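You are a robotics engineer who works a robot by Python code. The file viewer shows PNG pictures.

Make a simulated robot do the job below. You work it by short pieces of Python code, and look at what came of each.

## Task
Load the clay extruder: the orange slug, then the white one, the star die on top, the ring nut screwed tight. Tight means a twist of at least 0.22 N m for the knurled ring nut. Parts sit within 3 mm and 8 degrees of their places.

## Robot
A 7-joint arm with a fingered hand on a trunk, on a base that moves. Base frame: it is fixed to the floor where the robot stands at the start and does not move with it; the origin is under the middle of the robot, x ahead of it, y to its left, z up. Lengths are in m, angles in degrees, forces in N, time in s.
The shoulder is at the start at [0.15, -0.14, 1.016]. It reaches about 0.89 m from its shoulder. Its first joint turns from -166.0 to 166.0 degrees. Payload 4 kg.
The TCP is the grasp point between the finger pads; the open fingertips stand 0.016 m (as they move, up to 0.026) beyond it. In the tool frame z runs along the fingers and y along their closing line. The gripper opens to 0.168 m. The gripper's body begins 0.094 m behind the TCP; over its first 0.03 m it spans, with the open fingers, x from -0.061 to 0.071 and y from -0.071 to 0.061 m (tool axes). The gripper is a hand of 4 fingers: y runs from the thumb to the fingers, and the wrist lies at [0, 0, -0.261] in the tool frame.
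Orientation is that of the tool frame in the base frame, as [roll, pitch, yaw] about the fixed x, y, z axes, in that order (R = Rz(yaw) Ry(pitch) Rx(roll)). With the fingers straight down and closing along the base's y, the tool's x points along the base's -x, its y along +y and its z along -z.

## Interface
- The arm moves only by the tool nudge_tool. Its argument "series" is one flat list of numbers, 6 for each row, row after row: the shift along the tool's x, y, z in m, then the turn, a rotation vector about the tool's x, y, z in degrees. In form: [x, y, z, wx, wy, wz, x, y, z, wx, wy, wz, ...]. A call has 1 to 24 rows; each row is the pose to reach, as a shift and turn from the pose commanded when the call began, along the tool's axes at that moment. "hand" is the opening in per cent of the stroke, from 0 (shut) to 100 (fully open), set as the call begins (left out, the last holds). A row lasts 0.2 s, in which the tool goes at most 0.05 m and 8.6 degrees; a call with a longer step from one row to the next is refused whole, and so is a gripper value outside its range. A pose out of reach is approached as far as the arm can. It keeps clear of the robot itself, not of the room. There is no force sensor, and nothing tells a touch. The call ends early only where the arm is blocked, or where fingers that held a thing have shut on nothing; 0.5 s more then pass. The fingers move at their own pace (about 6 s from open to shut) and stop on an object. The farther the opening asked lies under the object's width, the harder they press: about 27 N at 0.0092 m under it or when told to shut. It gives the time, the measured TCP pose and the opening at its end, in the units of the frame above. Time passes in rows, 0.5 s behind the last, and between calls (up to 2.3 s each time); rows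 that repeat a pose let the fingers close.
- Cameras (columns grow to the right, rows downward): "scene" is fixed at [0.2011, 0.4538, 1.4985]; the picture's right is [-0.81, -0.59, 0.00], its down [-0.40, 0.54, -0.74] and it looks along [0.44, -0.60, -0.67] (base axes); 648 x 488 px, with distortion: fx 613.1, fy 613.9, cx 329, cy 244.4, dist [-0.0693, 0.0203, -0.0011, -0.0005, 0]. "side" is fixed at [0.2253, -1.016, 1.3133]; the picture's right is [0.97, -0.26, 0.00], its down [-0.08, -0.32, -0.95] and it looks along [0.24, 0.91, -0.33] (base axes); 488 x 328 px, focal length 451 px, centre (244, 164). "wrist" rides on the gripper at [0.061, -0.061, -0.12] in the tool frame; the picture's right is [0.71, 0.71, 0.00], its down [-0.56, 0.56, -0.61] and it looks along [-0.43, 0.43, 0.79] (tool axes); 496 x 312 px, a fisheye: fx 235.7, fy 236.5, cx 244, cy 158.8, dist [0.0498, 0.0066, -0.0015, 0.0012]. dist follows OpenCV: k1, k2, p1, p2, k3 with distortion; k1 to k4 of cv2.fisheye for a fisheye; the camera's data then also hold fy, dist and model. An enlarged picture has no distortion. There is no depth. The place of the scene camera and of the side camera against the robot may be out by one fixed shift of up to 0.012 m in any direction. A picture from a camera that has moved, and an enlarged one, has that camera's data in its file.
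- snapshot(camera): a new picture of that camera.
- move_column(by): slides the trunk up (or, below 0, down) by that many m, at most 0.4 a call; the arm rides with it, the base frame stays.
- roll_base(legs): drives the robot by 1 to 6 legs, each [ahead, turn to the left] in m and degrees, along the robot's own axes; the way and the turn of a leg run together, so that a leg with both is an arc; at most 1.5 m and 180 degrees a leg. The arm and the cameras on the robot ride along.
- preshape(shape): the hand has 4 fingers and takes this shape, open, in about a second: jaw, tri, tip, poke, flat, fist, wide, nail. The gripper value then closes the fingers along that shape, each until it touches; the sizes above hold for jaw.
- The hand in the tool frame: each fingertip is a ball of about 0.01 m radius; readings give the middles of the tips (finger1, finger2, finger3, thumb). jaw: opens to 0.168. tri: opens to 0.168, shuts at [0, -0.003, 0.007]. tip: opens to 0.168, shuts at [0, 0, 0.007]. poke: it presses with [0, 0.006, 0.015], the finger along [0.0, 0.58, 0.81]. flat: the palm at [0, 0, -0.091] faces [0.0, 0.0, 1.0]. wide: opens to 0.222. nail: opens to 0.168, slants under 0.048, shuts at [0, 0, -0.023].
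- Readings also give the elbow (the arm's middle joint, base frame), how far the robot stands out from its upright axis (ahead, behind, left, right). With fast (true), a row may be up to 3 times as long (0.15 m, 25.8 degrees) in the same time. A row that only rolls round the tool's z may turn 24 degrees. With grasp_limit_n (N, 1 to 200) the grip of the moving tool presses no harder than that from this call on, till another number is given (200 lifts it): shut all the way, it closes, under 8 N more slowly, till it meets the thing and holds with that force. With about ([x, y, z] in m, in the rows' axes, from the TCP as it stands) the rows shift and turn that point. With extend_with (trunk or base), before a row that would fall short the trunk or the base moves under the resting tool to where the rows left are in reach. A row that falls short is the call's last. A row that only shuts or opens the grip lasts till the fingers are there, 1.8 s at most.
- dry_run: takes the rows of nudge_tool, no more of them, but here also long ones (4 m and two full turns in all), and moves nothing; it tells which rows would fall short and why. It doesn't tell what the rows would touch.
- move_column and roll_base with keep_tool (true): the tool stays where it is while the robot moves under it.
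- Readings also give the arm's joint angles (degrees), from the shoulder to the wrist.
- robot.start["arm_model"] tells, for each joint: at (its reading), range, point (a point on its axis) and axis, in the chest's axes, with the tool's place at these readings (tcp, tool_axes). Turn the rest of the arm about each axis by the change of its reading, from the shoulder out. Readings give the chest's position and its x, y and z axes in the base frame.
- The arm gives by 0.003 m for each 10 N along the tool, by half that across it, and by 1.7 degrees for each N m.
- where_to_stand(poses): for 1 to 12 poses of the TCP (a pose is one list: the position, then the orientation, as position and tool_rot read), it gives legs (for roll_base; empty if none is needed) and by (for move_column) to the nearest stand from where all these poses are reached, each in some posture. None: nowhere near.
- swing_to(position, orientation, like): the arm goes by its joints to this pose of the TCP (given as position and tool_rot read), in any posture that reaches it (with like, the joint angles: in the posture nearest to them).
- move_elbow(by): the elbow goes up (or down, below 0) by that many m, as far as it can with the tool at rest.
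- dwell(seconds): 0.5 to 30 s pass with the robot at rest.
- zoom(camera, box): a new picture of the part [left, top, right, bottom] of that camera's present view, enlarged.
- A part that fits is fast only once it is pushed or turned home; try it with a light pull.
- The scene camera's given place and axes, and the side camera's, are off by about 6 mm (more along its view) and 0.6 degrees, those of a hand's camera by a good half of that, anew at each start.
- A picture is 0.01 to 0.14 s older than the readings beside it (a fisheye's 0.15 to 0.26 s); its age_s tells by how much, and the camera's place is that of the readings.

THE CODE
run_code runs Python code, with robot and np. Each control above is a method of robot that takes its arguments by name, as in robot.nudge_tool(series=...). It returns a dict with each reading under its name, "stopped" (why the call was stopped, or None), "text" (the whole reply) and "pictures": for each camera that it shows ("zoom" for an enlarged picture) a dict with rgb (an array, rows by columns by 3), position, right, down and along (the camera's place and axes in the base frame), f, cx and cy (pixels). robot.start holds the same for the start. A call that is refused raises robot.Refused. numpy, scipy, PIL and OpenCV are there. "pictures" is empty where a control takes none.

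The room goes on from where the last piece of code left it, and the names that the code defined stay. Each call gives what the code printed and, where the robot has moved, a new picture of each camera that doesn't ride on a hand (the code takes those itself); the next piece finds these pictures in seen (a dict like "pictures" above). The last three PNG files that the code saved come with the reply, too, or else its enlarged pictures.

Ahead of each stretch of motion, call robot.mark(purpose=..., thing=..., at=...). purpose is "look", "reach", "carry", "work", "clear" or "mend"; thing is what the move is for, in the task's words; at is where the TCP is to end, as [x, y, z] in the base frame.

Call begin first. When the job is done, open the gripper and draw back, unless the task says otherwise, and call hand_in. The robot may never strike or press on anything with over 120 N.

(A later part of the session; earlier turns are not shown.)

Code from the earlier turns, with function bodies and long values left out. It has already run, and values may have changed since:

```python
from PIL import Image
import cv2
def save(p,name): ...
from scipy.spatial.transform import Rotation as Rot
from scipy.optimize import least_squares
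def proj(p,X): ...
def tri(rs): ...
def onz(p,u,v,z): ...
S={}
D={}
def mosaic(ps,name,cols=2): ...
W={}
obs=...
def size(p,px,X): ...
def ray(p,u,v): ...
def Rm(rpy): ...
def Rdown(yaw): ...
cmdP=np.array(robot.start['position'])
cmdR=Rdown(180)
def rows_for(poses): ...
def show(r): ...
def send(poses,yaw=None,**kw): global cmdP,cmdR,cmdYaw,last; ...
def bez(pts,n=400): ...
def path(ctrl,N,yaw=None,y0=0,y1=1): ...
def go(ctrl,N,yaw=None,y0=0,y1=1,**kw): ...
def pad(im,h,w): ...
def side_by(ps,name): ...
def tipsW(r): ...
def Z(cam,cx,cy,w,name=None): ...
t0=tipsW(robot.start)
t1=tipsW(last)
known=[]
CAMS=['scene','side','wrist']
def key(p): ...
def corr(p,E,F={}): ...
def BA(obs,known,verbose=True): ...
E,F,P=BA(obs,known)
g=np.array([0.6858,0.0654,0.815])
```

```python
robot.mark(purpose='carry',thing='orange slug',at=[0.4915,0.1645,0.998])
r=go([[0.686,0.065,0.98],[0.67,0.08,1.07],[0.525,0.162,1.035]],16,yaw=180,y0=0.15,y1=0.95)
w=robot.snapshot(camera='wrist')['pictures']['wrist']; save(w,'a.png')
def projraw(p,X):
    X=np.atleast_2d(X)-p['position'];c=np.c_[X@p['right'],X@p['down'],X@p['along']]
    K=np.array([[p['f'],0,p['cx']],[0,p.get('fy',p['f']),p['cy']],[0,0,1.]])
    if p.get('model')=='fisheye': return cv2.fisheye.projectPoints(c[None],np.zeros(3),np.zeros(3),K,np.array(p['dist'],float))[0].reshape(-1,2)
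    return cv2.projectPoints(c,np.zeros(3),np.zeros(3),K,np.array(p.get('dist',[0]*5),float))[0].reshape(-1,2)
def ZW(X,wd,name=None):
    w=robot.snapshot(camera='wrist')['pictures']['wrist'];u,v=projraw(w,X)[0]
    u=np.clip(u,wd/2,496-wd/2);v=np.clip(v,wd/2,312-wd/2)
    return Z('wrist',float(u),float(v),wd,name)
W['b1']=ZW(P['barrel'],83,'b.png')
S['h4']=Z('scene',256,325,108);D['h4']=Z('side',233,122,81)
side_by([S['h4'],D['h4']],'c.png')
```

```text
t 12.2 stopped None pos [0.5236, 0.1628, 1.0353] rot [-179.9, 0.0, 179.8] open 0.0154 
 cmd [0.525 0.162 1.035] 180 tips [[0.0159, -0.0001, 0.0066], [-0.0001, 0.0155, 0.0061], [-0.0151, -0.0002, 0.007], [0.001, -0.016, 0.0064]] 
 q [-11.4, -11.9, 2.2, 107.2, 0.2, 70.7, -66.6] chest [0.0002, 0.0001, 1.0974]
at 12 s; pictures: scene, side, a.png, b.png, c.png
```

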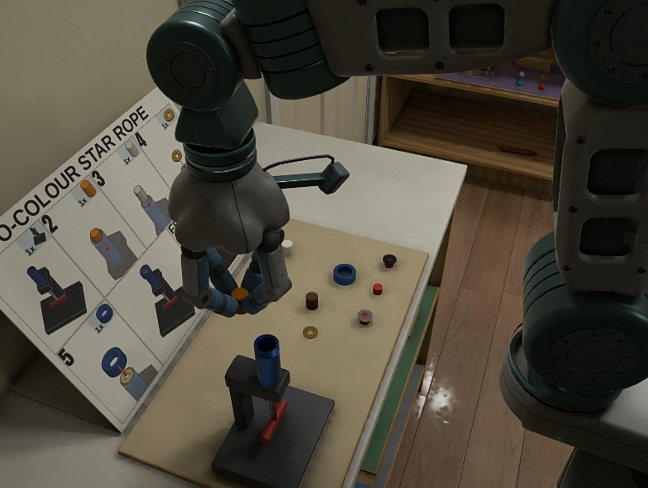

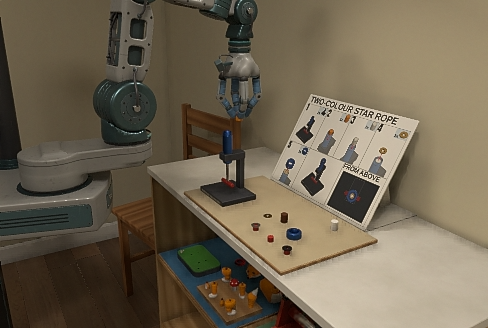

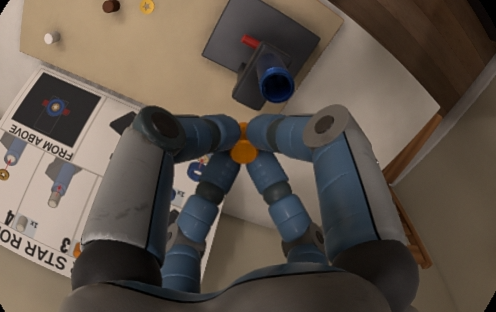

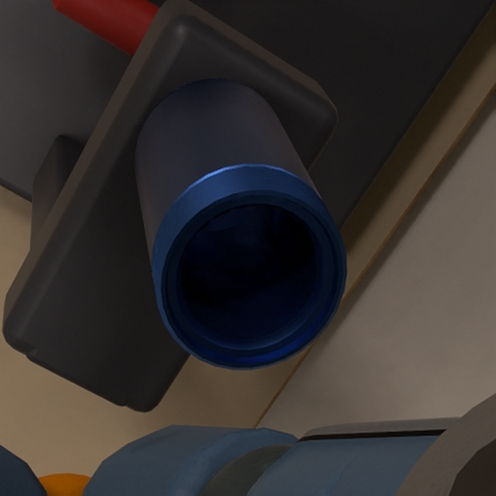

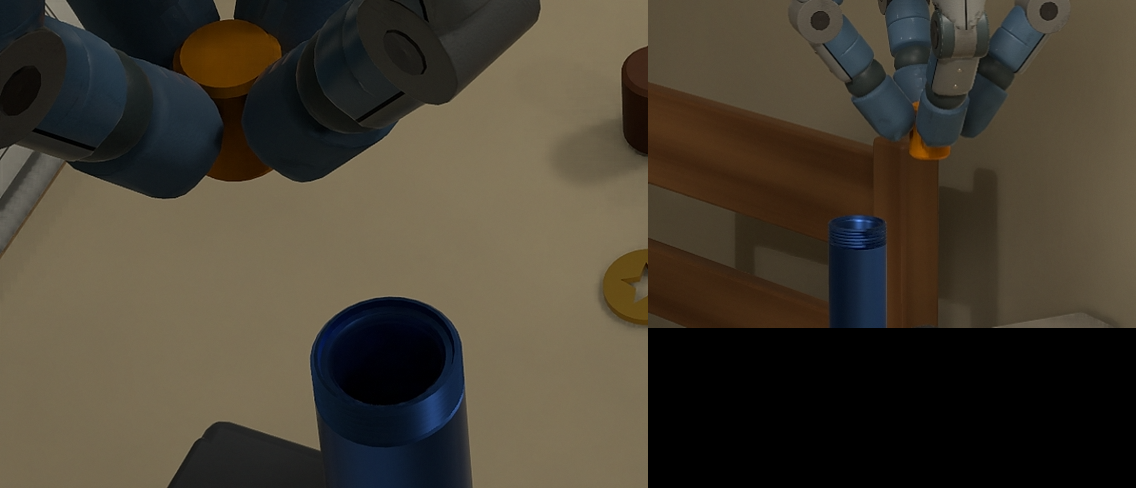

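```python
from scipy.ndimage import map_coordinates, gaussian_filter
def circ(X,r,th): return np.array(X)+r*np.c_[np.cos(th),np.sin(th),0*th]
def fitc(p,uv,z,r0,search=4,fixr=False,mask=None,it=3):
    im=gaussian_filter(np.sqrt(p['rgb'].astype(float)),(0.7,0.7,0))
    X=onz(p,uv[0],uv[1],z);r=r0;th0=np.linspace(0,2*np.pi,120,endpoint=False)
    for k in range(it):
        c=proj(p,X)[0];a=proj(p,circ(X,r,th0));th=th0
        if mask is not None:
            ang=np.degrees(np.arctan2(-(a[:,1]-c[1]),a[:,0]-c[0]))%360
            m=np.any([((ang-lo)%360)<=((hi-lo)%360) for lo,hi in mask],0);th=th0[m];a=a[m]
        t=proj(p,circ(X,r,th+1e-3))-a;n=np.c_[t[:,1],-t[:,0]];n/=np.linalg.norm(n,axis=1)[:,None]
        sr=search if k==0 else min(search,2.5)
        s=np.arange(-sr,sr+.01,0.2);pts=a[:,None]+s[None,:,None]*n[:,None]
        prof=np.stack([map_coordinates(im[...,ch],[pts[...,1]-.5,pts[...,0]-.5],order=3,mode='nearest') for ch in range(3)],-1)
        g=np.linalg.norm(np.gradient(prof,axis=1),axis=2);j=g.argmax(1);ok=(j>0)&(j<len(s)-1)
        e=pts[np.arange(len(j)),j][ok];Q=np.array([onz(p,u,v,z) for u,v in e])[:,:2]
        px=size(p,1,X)
        f=lambda x:(np.linalg.norm(Q-x[:2],axis=1)-(r0 if fixr else x[2]))/px
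        so=least_squares(f,[X[0],X[1],r],loss='cauchy',f_scale=0.5,x_scale=1e-3);X=np.r_[so.x[:2],z];r=r0 if fixr else so.x[2]
    return dict(X=X,r=r,uv=proj(p,X)[0],e=e,med=np.median(np.abs(so.fun)),p=p)
def drawc(fs,out=420,gam=0.6):
    if isinstance(fs,dict): fs=[fs]
    f=fs[0];p=f['p'];a=proj(p,circ(f['X'],f['r'],np.linspace(0,6.283,60)));c=a.mean(0);h=np.abs(a-c).max()*1.45
    k=out/(2*h);M=np.array([[k,0,-(c[0]-h-.5)*k-.5],[0,k,-(c[1]-h-.5)*k-.5]])
    im=cv2.warpAffine((255*(p['rgb']/255.)**gam).astype(np.uint8),M,(out,out),flags=cv2.INTER_CUBIC)
    for f in fs:
        for q in np.r_[proj(p,circ(f['X'],f['r'],np.linspace(0,6.283,48))),proj(p,f['X'])]:
            cv2.circle(im,tuple(np.round((q-(c-h))*k-.5).astype(int).tolist()),1,(0,255,0),-1)
    return im
W['s1']=Z('wrist',245,145,83)
fs=[fitc(S['b'],(327.5,115),0.985,0.0132),fitc(D['b'],(239,54),0.987,0.0128,mask=[(-20,200)]),fitc(W['b'],(268,332),0.985,0.0132),fitc(W['b1'],(253,280),0.984,0.0131,search=6),
    fitc(S['h4'],(228,53),1.04,0.0082,search=5),fitc(W['s1'],(240,285),1.036,0.0082,search=8)]
for f in fs: print(f['X'].round(4),round(f['r'],5),f['uv'].round(1),round(f['med'],2))
mosaic([drawc(f) for f in fs],'a.png',3)
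W['d1']=Z('wrist',130,32,64);W['w2']=Z('wrist',52,40,60)
side_by([W['d1'],W['w2']],'b.png')
```

```text
[0.4975 0.1636 0.985 ] 0.01285 [327.2 113.7] 0.25
[0.4964 0.1774 0.987 ] 0.01235 [239.6  53.7] 0.39
[0.4917 0.1631 0.985 ] 0.01336 [269.2 333.1] 0.17
[0.4903 0.1664 0.984 ] 0.01283 [251.6 282.9] 0.11
[0.5305 0.1615 1.04  ] 0.00799 [226.5  53.3] 0.17
[0.5243 0.1633 1.036 ] 0.00812 [241.9 285.5] 0.96
at 12 s; pictures: a.png, b.png
```

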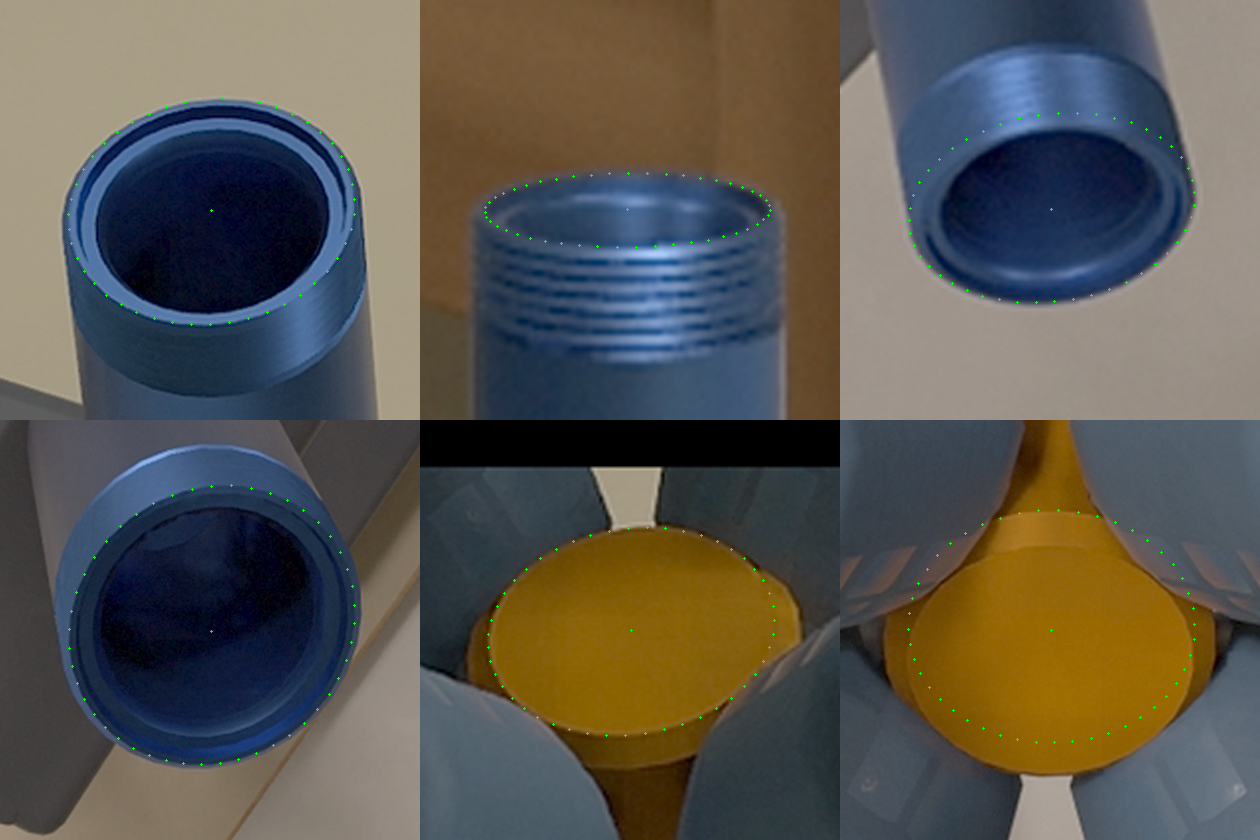

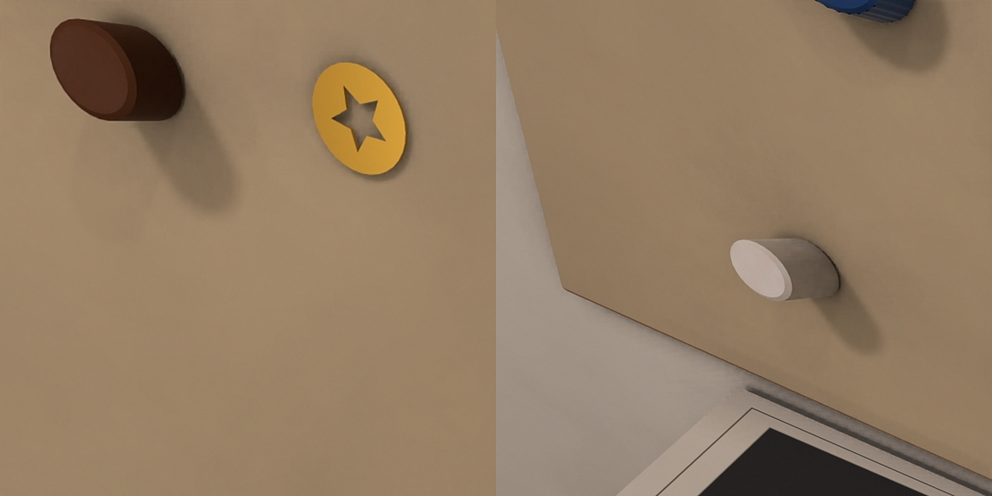

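```python
f5=fitc(W['s1'],(242,301),1.034,0.008,search=3);fd=fitc(W['d1'],(359,118),0.798,0.0112);fw=fitc(W['w2'],(262,268),0.819,0.008,search=3);fb=fitc(W['d1'],(89,67),0.819,0.008,search=3)
for f in (f5,fd,fw,fb): print(f['X'].round(4),round(f['r'],5),f['uv'].round(1),round(f['med'],2))
obs['barrel']=[(S['b'],*fs[0]['uv']),(D['b'],*fs[1]['uv']),(W['b'],269.2,333.8),(W['b1'],*fs[3]['uv'])]
obs['die'].append((W['d1'],*fd['uv']));obs['white'].append((W['w2'],*fw['uv']));obs['brown'].append((W['d1'],*fb['uv']))
obs['held']=[(S['h4'],*fs[4]['uv']),(W['s1'],*f5['uv'])]
# visual ball centres sit ~3 mm back from the reported tips
known2=[(p,u,v,X+np.array([0,0,0.003]),0.0025) for p,u,v,X,s in known]
E,F,P=BA(obs,known2)
print('held-barrel',P['held']-P['barrel'],'held-tcp',P['held']-last['position'])
q=corr(D['h4'],E);print(proj(q,P['held']),proj(q,P['held']-[0,0,0.024]),proj(q,P['barrel']))
def crop(p,cx,cy,h,out=500,gam=0.7,pts=None):
    k=out/(2*h);M=np.array([[k,0,-(cx-h-.5)*k-.5],[0,k,-(cy-h-.5)*k-.5]])
    im=cv2.warpAffine((255*(p['rgb']/255.)**gam).astype(np.uint8),M,(out,out),flags=cv2.INTER_CUBIC)
    if pts is not None:
        for q in pts: cv2.circle(im,tuple(np.round((q-[cx-h,cy-h])*k-.5).astype(int).tolist()),1,(0,255,0),-1)
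    return im
TH=np.linspace(0,2*np.pi,40,endpoint=False)
def cyl(X,r,z0,z1): return np.r_[circ(X+[0,0,z0],r,TH),circ(X+[0,0,z1],r,TH)]
c=cyl(P['held'],0.0095,-0.0015,-0.0225)
side_by([crop(D['h4'],282,130,50,pts=proj(q,c)),crop(S['h4'],230,100,100,pts=proj(corr(S['h4'],E),c)),crop(W['s1'],242,250,150,pts=proj(corr(W['s1'],E,F),c))],'a.png')
```

```text
[0.527 0.166 1.034] 0.00832 [241.3 303.1] 0.42
[0.5618 0.0026 0.798 ] 0.01134 [359.4 119.9] 0.06
[ 0.6989 -0.1114  0.819 ] 0.00819 [261.9 271. ] 0.12
[ 0.5923 -0.0413  0.819 ] 0.00831 [89.  70.3] 0.33
chi2 69.86109112610588 71
scene [2.9 7.2 0.6] [ 0.19  0.08 -0.41]
side [ 0.4  5.6 10.4] [-0.01 -0.14 -0.49]
wrist [-0.5 -1.9  1.3] [-0.08  0.31  0.14]
orange [0.685  0.0658 0.8178] [0.9 0.9 1.1]
white [ 0.6953 -0.1084  0.818 ] [0.9 0.9 1.1]
brown [ 0.5905 -0.0395  0.8183] [0.8 0.9 1. ]
die [0.5607 0.0036 0.7966] [0.8 0.9 1.1]
nut [ 0.5867 -0.1193  0.8094] [0.8 0.9 1. ]
sq [ 0.5094 -0.0627  0.8086] [0.8 0.9 1. ]
peg [ 0.5272 -0.1248  0.8065] [0.8 0.9 1. ]
barrel [0.49   0.1651 0.9836] [0.8 0.9 1. ]
held [0.5243 0.1625 1.0365] [0.8 1.  1. ]
held-barrel [ 0.03429836 -0.00259516  0.05291193] held-tcp [ 0.00074339 -0.00032509  0.00119264]
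[[283.33718045 106.26410365]] [[283.12660164 158.015936  ]] [[208.70308872 222.46767765]]
at 12 s; pictures: a.png
```

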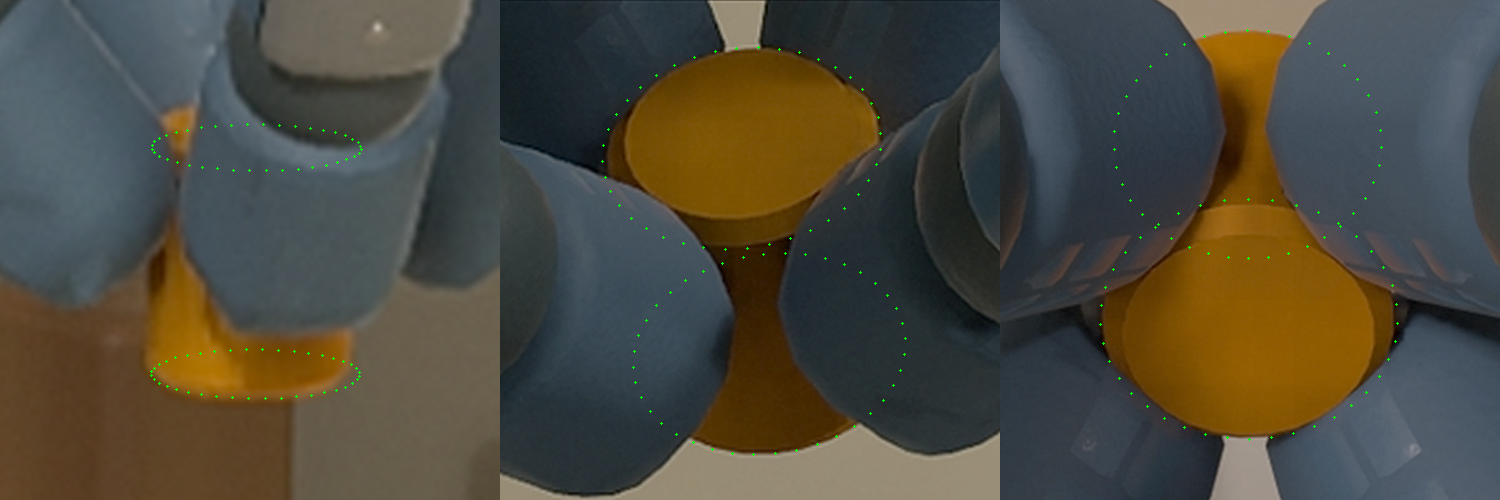

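```python
tg=cmdP+[-0.0340,0.0026,-0.026]
r=go([tg+[0,0,0.02],tg],6)
def look3(tag):
    S[tag]=Z('scene',266,340,108);D[tag]=Z('side',228,125,81);W[tag]=Z('wrist',245,140,83)
    side_by([S[tag],W[tag]],'a.png');save(D[tag],'b.png')
look3('h5')
```

```text
t 13.7 stopped None pos [0.4896, 0.1648, 1.0085] rot [-179.9, -0.1, 179.8] open 0.0154 
 cmd [0.491  0.1646 1.009 ] 180 tips [[0.0159, -0.0001, 0.0066], [-0.0001, 0.0155, 0.0061], [-0.0151, -0.0002, 0.007], [0.001, -0.016, 0.0064]] 
 q [-12.3, -13.5, -2.7, 118.1, 0.1, 64.6, -64.1] chest [0.0003, -0.0, 1.0974]
at 14 s; pictures: scene, side, a.png, b.png
```

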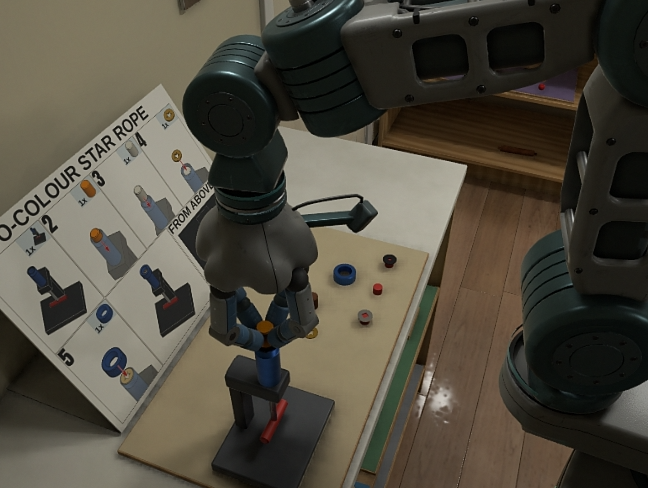

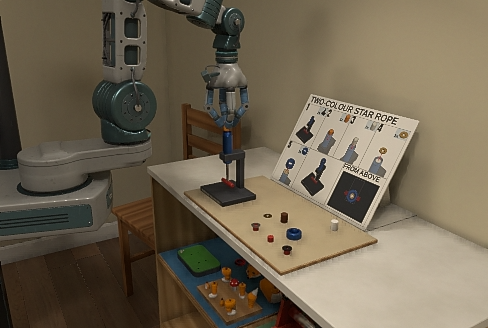

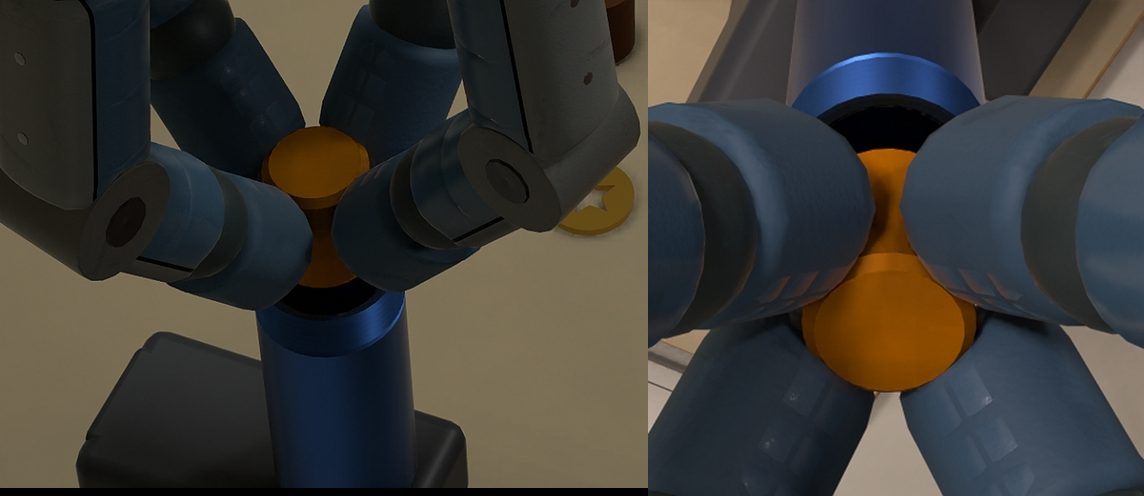

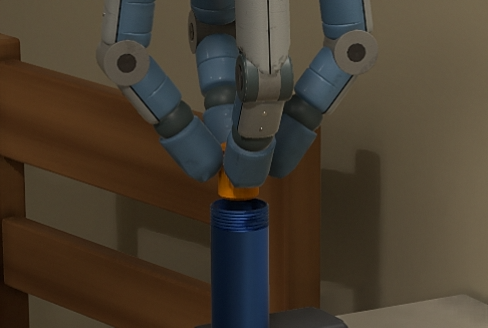

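```python
qs=corr(S['h5'],E);qw=corr(W['h5'],E);qd=corr(D['h5'],E)
B=P['barrel']
f1=fitc(qs,(315,161),B[2]+0.027,0.008,search=3)
f2=fitc(qw,(241,331),B[2]+0.0262,0.0082,search=3)
uvb=proj(qw,B-[0,0,0.009])[0]
f3=fitc(qw,(239,135),B[2]-0.009,0.0135,search=8,fixr=True,mask=[(25,155)])
for f in (f1,f2,f3): print((f['X']-B).round(4),round(f['r'],5),f['uv'].round(1),round(f['med'],2))
print('scene lateral',(f1['X']-B)@[-.707,-.707,0],'wrist lateral',(f2['X']-f3['X'])@[-.707,.707,0])
mosaic([drawc(f1),drawc(f2),drawc(f3),crop(D['h5'],240,195,42,out=420)],'a.png')
```

```text
[0.0005 0.0001 0.027 ] 0.00798 [314.8 162.2] 0.34
[0.0009 0.0007 0.0262] 0.00802 [241.3 333. ] 0.44
[-0.0023 -0.0024 -0.009 ] 0.0135 [239.9 135.6] 0.86
scene lateral -0.0004238097676317433 wrist lateral -4.9915797611364006e-05
at 14 s; pictures: a.png
```

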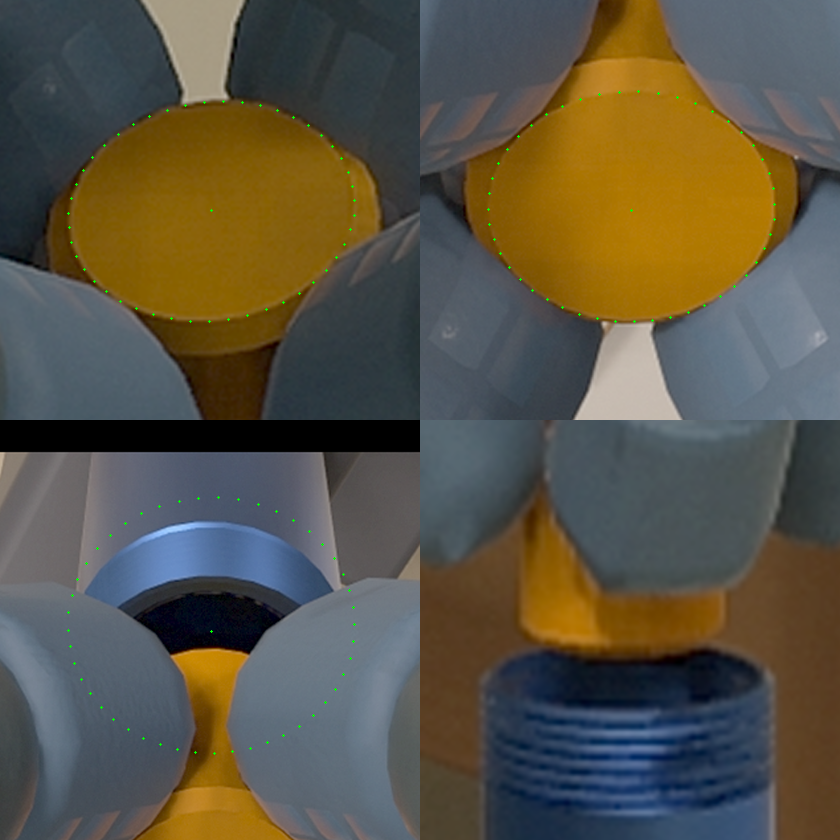

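```python
a=cmdP+[0.0001,-0.0005,0]
r=send([(a+[0,0,-dz],cmdR) for dz in (0.0015,0.0045,0.008,0.0105)])
look3('h6')
```

```text
t 14.8 stopped None pos [0.4908, 0.1633, 0.9979] rot [-179.9, -0.1, 179.8] open 0.0154 
 cmd [0.4911 0.1641 0.9985] 180 tips [[0.0159, -0.0001, 0.0066], [-0.0001, 0.0155, 0.0061], [-0.0151, -0.0002, 0.007], [0.001, -0.016, 0.0064]] 
 q [-12.1, -13.5, -1.9, 119.4, 0.0, 62.6, -64.1] chest [0.0003, -0.0001, 1.0974]
at 15 s; pictures: scene, side, a.png, b.png
```

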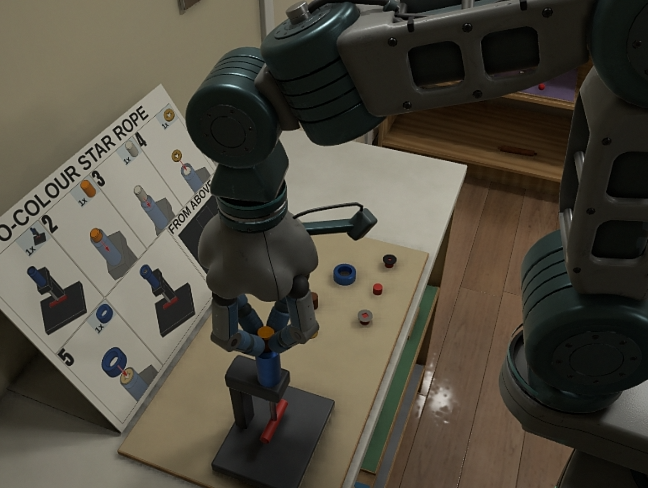

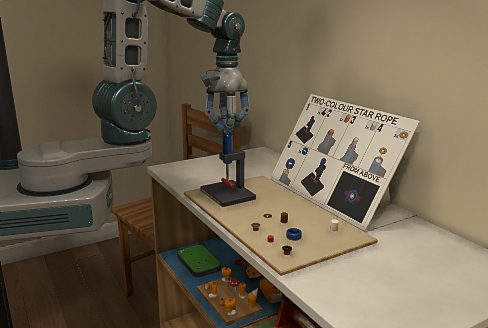

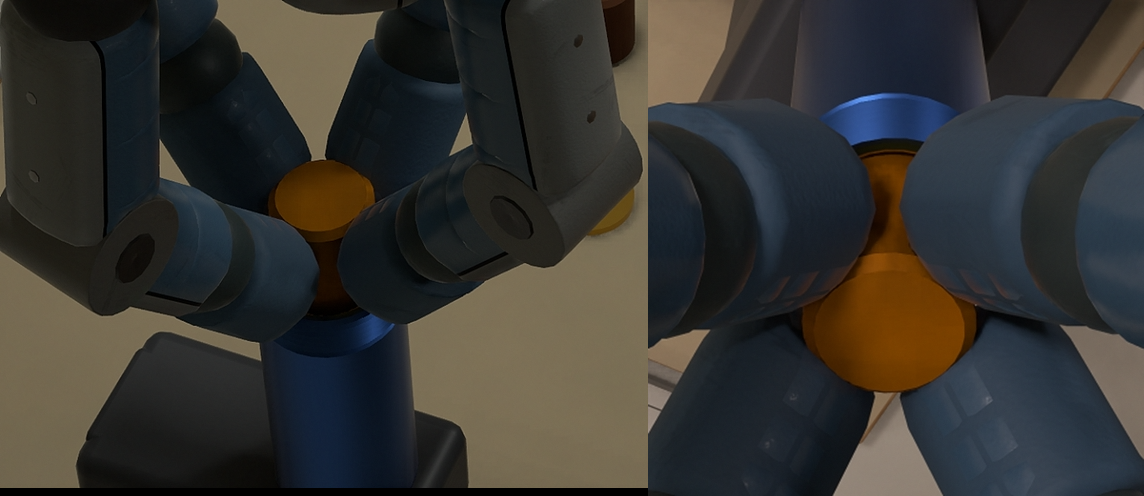

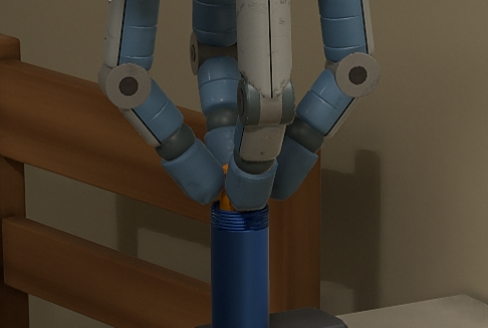

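```python
robot.mark(purpose='clear',thing='orange slug',at=list(cmdP))
r=send([(cmdP,cmdR)],hand=21)
look3('h7')
```

```text
t 15.8 stopped None pos [0.4907, 0.163, 0.9981] rot [-179.9, 0.0, 179.7] open 0.0358 
 cmd [0.4911 0.1641 0.9985] 180 tips [[0.0277, -0.0005, 0.0058], [0.0003, 0.0268, 0.0075], [-0.027, -0.0004, 0.0065], [0.0001, -0.027, 0.0064]] 
 q [-12.1, -13.5, -2.0, 119.4, 0.1, 62.6, -64.1] chest [0.0002, -0.0001, 1.0974]
at 16 s; pictures: scene, side, a.png, b.png
```

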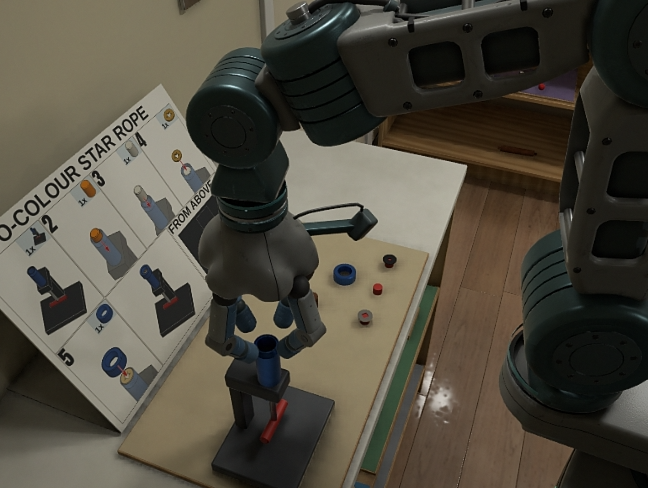

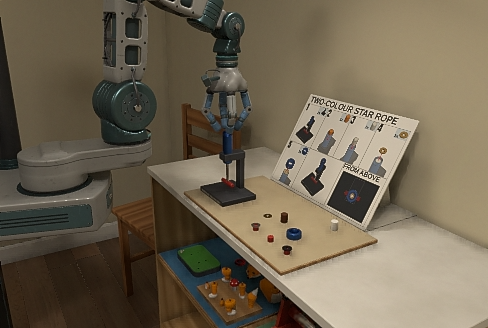

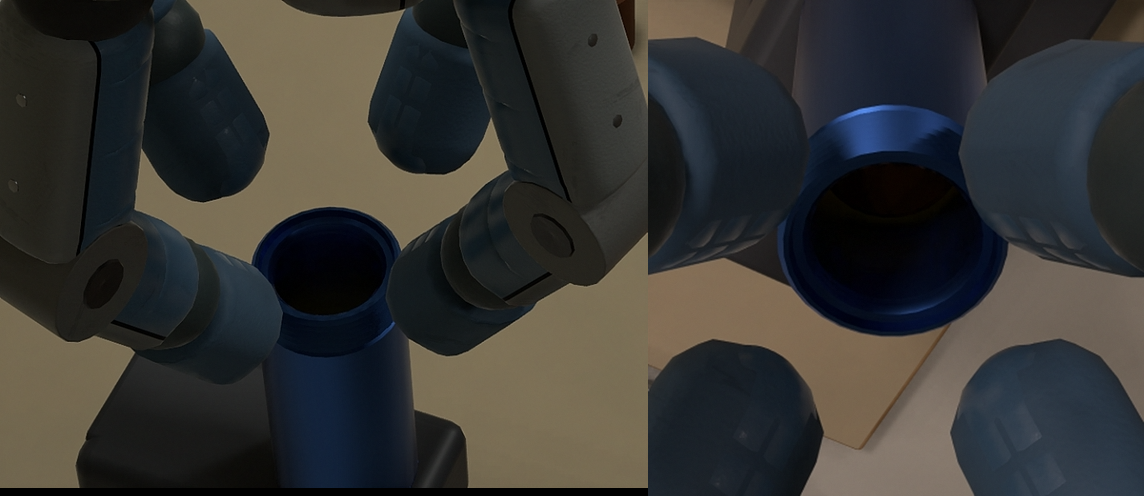

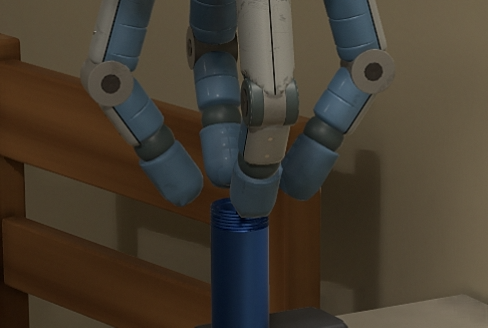

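```python
W['h7b']=Z('wrist',245,140,83)
f=fitc(W['h7b'],(246,243),0.9836,0.0129,search=5);f_=fitc(W['h7'],(246,243),0.9836,0.0129,search=5);print(f['uv'],f_['uv'],f['r'],f['med'])
obs['barrel'].append((W['h7b'],*f['uv']));fbar=f
robot.mark(purpose='reach',thing='white slug',at=[0.696,-0.1088,0.8155])
ps=path([cmdP+[0,0,0.11],[0.62,0.0,1.06],[0.696,-0.1088,1.0],[0.696,-0.1088,0.92],[0.696,-0.1088,0.8155]],18)
print(np.array([p[0] for p in ps]).round(3))
r=send(ps)
Image.fromarray(drawc(f)).save('c.png')
W['w3']=Z('wrist',245,150,110,'a.png')
```

```text
[246.92017595 247.77385282] [246.95148494 246.15433671] 0.013065012072778685 0.4376707723507004
[[ 0.491  0.164  1.002]
 [ 0.492  0.163  1.014]
 [ 0.497  0.156  1.031]
 [ 0.51   0.14   1.047]
 [ 0.528  0.116  1.055]
 [ 0.551  0.087  1.057]
 [ 0.575  0.054  1.052]
 [ 0.601  0.021  1.041]
 [ 0.626 -0.013  1.024]
 [ 0.649 -0.044  1.002]
 [ 0.669 -0.071  0.974]
 [ 0.683 -0.091  0.941]
 [ 0.691 -0.102  0.907]
 [ 0.695 -0.107  0.876]
 [ 0.696 -0.108  0.85 ]
 [ 0.696 -0.109  0.831]
 [ 0.696 -0.109  0.819]
 [ 0.696 -0.109  0.816]]
t 19.8 stopped None pos [0.6946, -0.1091, 0.8168] rot [-179.9, 0.0, 179.8] open 0.036 
 cmd [ 0.696  -0.1088  0.8155] 180 tips [[0.0277, -0.0005, 0.0058], [0.0003, 0.0268, 0.0075], [-0.027, -0.0004, 0.0065], [0.0001, -0.027, 0.0064]] 
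 q [12.4, -3.7, 53.0, 75.2, 0.1, 51.9, -98.6] chest [0.0003, -0.0001, 1.0974]
at 20 s; pictures: scene, side, c.png, a.png
```

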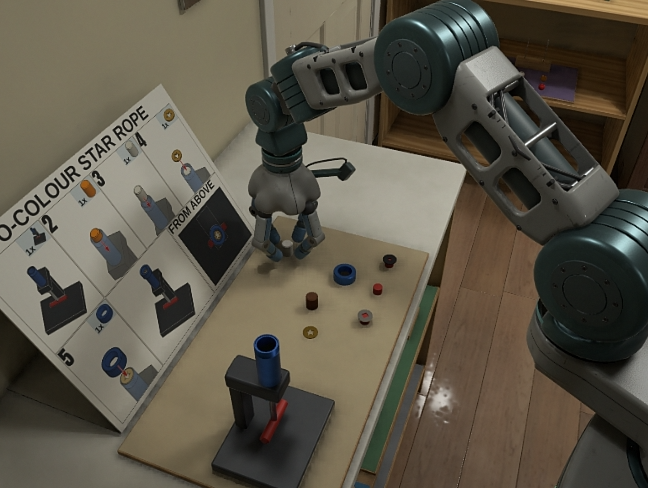

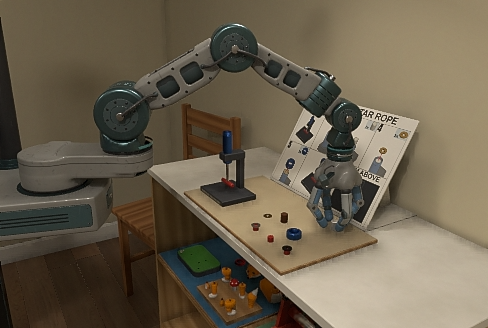

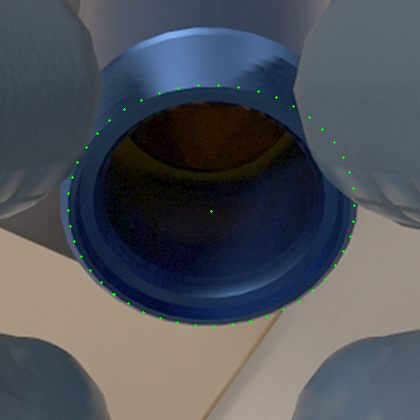

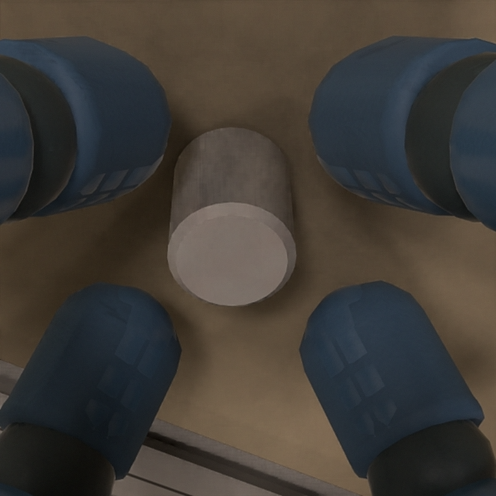

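```python
W['w3']=Z('wrist',245,150,110);f=fitc(W['w3'],(232,262),0.818,0.0081,search=4);print(f['uv'],f['r'],f['med']);obs['white'].append((W['w3'],*f['uv']))
g=cmdP+[0.0009,-0.0009,-0.0005]
r=send([(g,cmdR)]*3,hand=0,grasp_limit_n=10)
W['w4']=Z('wrist',245,150,110,'a.png')
```

```text
[231.8611767 262.1831642] 0.00802781957100579 0.15143372901397353
t 20.9 stopped None pos [0.6956, -0.1107, 0.8162] rot [-179.9, -0.1, 179.7] open 0.012 
 cmd [ 0.6969 -0.1097  0.815 ] 180 tips [[0.0168, 0.0, 0.0077], [0.0005, 0.0168, 0.0065], [-0.0173, -0.0002, 0.0068], [-0.0004, -0.016, 0.0058]] 
 q [12.5, -3.6, 53.2, 74.8, 0.1, 52.0, -98.7] chest [0.0003, -0.0002, 1.0974]
at 21 s; pictures: scene, side, a.png
```

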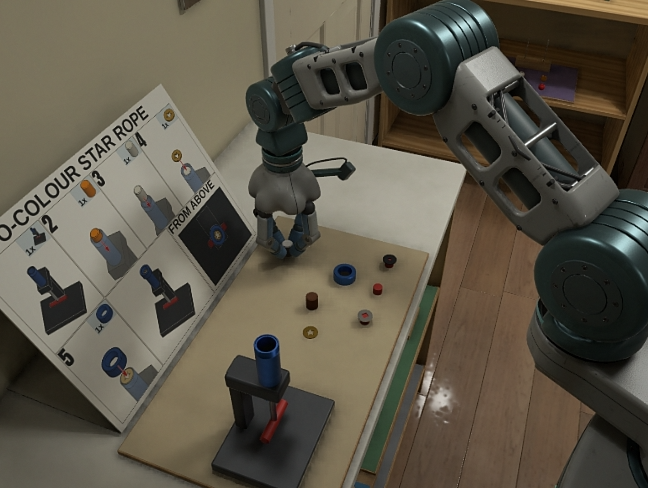

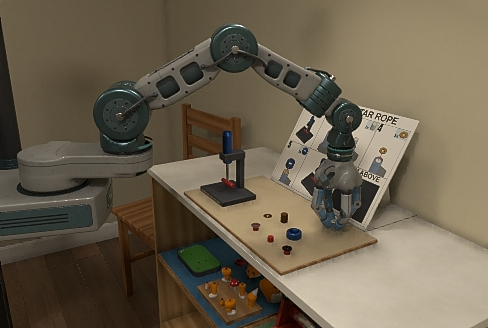

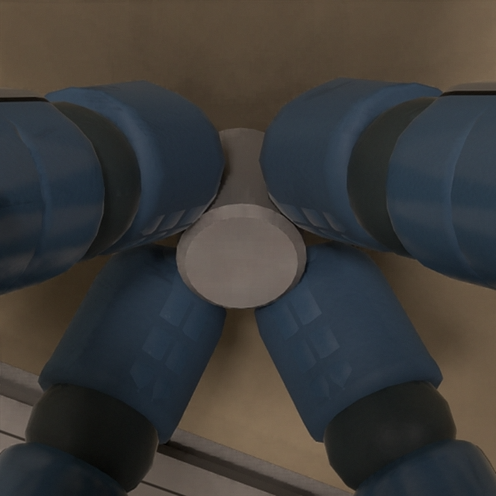

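```python
robot.mark(purpose='carry',thing='white slug',at=[0.4911,0.1643,0.9985])
tg=np.array([0.4911,0.1643,1.010])
ps=path([cmdP+[0,0,0.12],cmdP+[0,0,0.2],[0.6,0.02,1.07],tg+[0,0,0.07],tg],18)
r=send(ps)
look3('h8')
```

```text
t 25.0 stopped None pos [0.4916, 0.1643, 1.01] rot [-179.9, -0.1, 179.8] open 0.014 
 cmd [0.4911 0.1643 1.01  ] 180 tips [[0.0172, 0.0002, 0.0057], [0.0, 0.0156, 0.0066], [-0.0162, -0.0001, 0.0082], [-0.0004, -0.0149, 0.0062]] 
 q [-11.9, -13.8, -2.6, 117.5, 0.1, 65.2, -64.1] chest [0.0002, -0.0002, 1.0968]
at 25 s; pictures: scene, side, a.png, b.png
```

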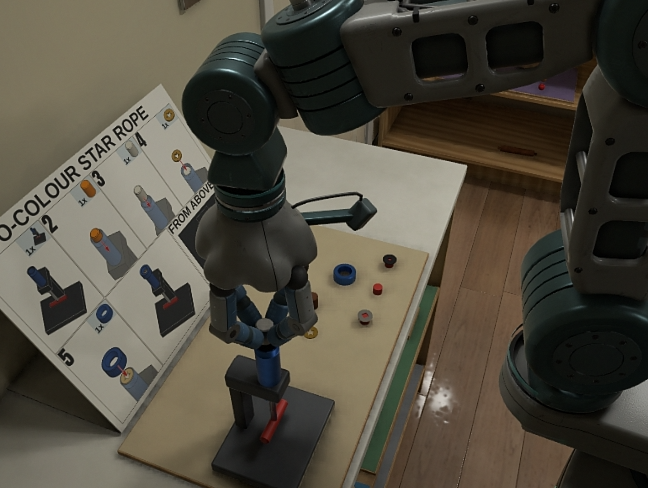

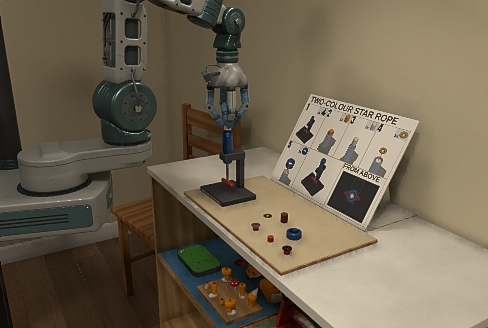

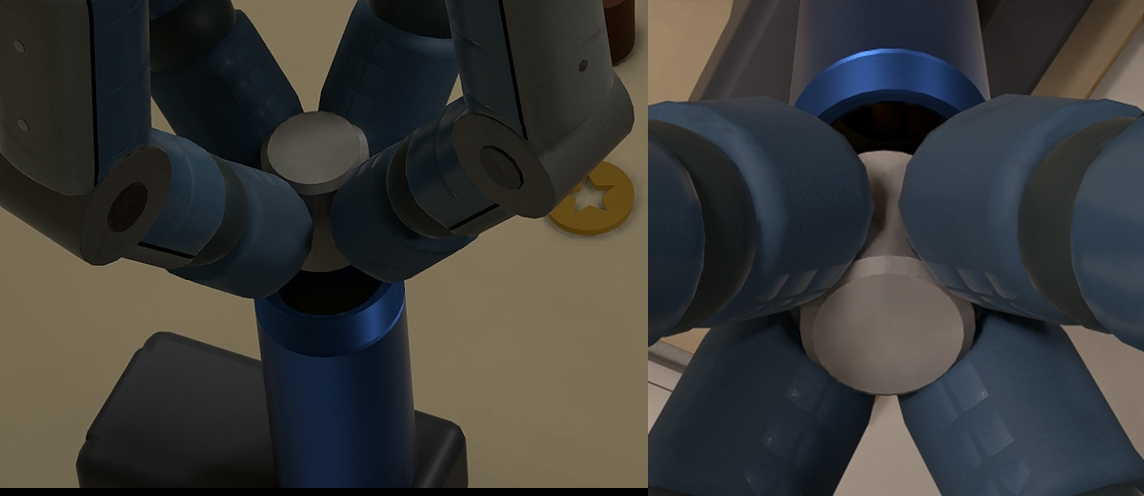

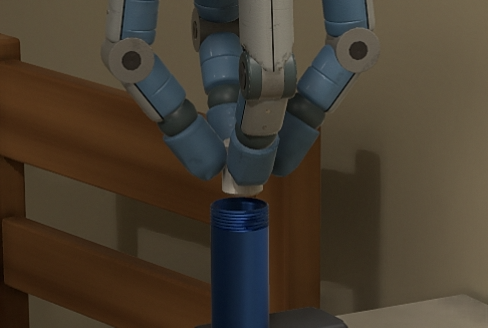

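```python
look3('h8')
qs=corr(S['h8'],E);qw=corr(W['h8'],E)
f1=fitc(qs,(316,159),B[2]+0.028,0.008,search=5)
f2=fitc(qw,(241,335),B[2]+0.0272,0.008,search=5)
for f in (f1,f2): print((f['X']-B).round(4),round(f['r'],5),f['uv'].round(1),round(f['med'],2))
print('scene lateral',(f1['X']-B)@[-.707,-.707,0])
mosaic([drawc(f1),drawc(f2),crop(W['h8'],240,120,120,out=420),crop(D['h8'],240,195,42,out=420)],'b.png')
```

```text
[ 0.0005 -0.0002  0.028 ] 0.0082 [315.7 157.8] 0.97
[ 0.0034 -0.0009  0.0272] 0.0081 [240.1 336.2] 0.4
scene lateral -0.00020591561671688357
at 25 s; pictures: a.png, b.png
```

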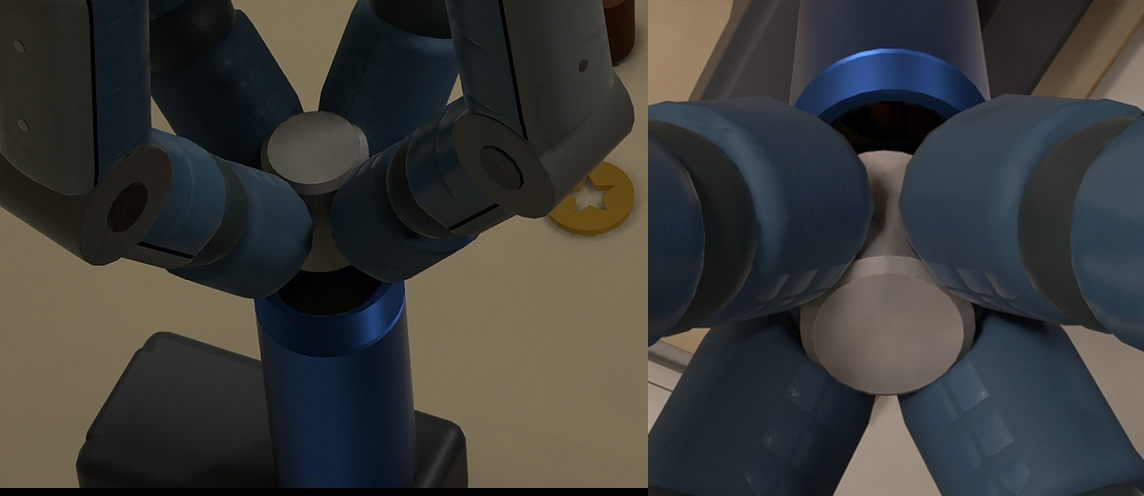

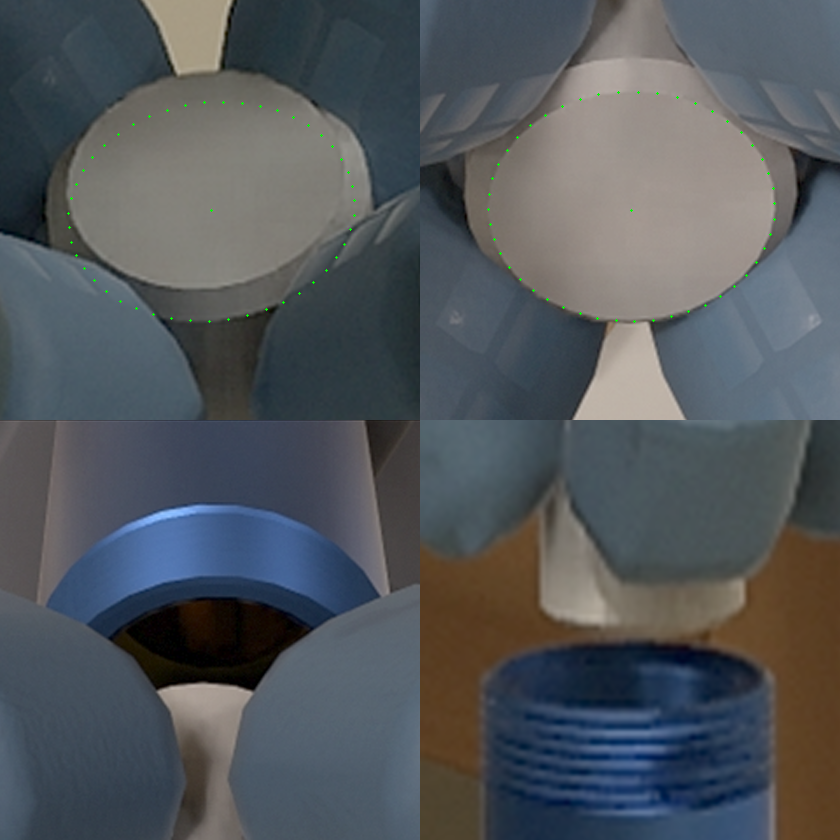

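```python
a=cmdP+[-0.0008,0.0005,0]
r=send([(a+[0,0,-dz],cmdR) for dz in (0.0015,0.0045,0.008,0.0105,0.0118)])
look3('h9')
```

```text
t 26.5 stopped None pos [0.491, 0.1643, 0.9993] rot [-179.9, 0.0, 179.8] open 0.0137 
 cmd [0.4903 0.1648 0.9982] 180 tips [[0.0172, 0.0002, 0.0057], [0.0, 0.0156, 0.0066], [-0.0162, -0.0001, 0.0082], [-0.0004, -0.0149, 0.0062]] 
 q [-12.0, -14.0, -1.9, 119.2, 0.1, 62.7, -63.9] chest [0.0003, -0.0001, 1.0968]
at 27 s; pictures: scene, side, a.png, b.png
```

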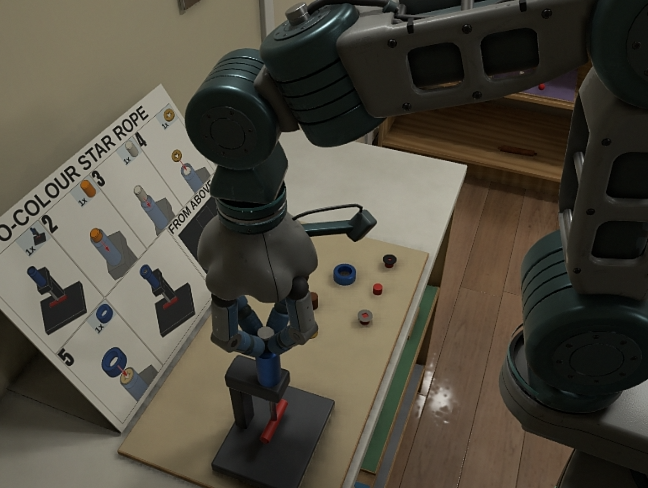

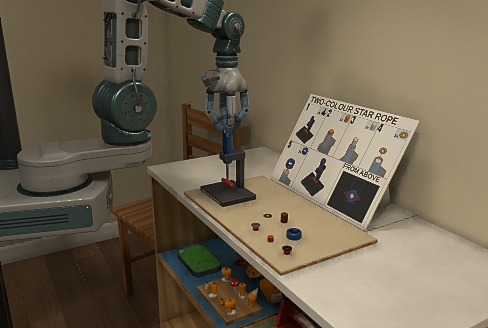

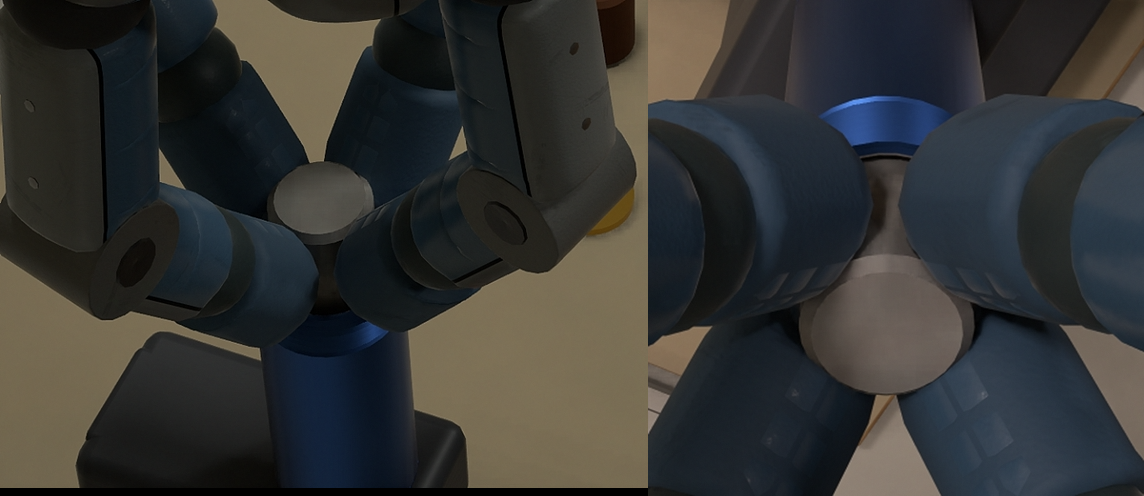

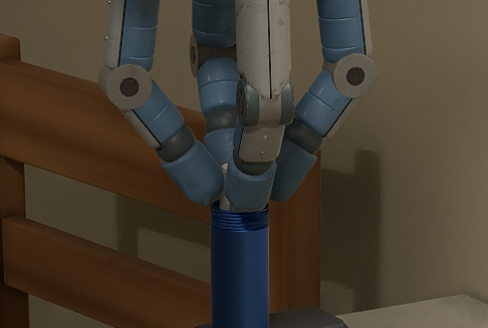

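```python
robot.mark(purpose='clear',thing='white slug',at=list(cmdP))
r=send([(cmdP,cmdR)],hand=21)
look3('h10')
```

```text
t 27.7 stopped None pos [0.4909, 0.1643, 0.9994] rot [-179.9, 0.0, 179.7] open 0.0351 
 cmd [0.4903 0.1648 0.9982] 180 tips [[0.027, 0.0002, 0.0073], [-0.0006, 0.0271, 0.0071], [-0.0272, 0.0005, 0.0067], [-0.0004, -0.0275, 0.007]] 
 q [-12.0, -14.0, -1.9, 119.2, 0.1, 62.7, -63.9] chest [0.0002, -0.0001, 1.0968]
at 28 s; pictures: scene, side, a.png, b.png
```

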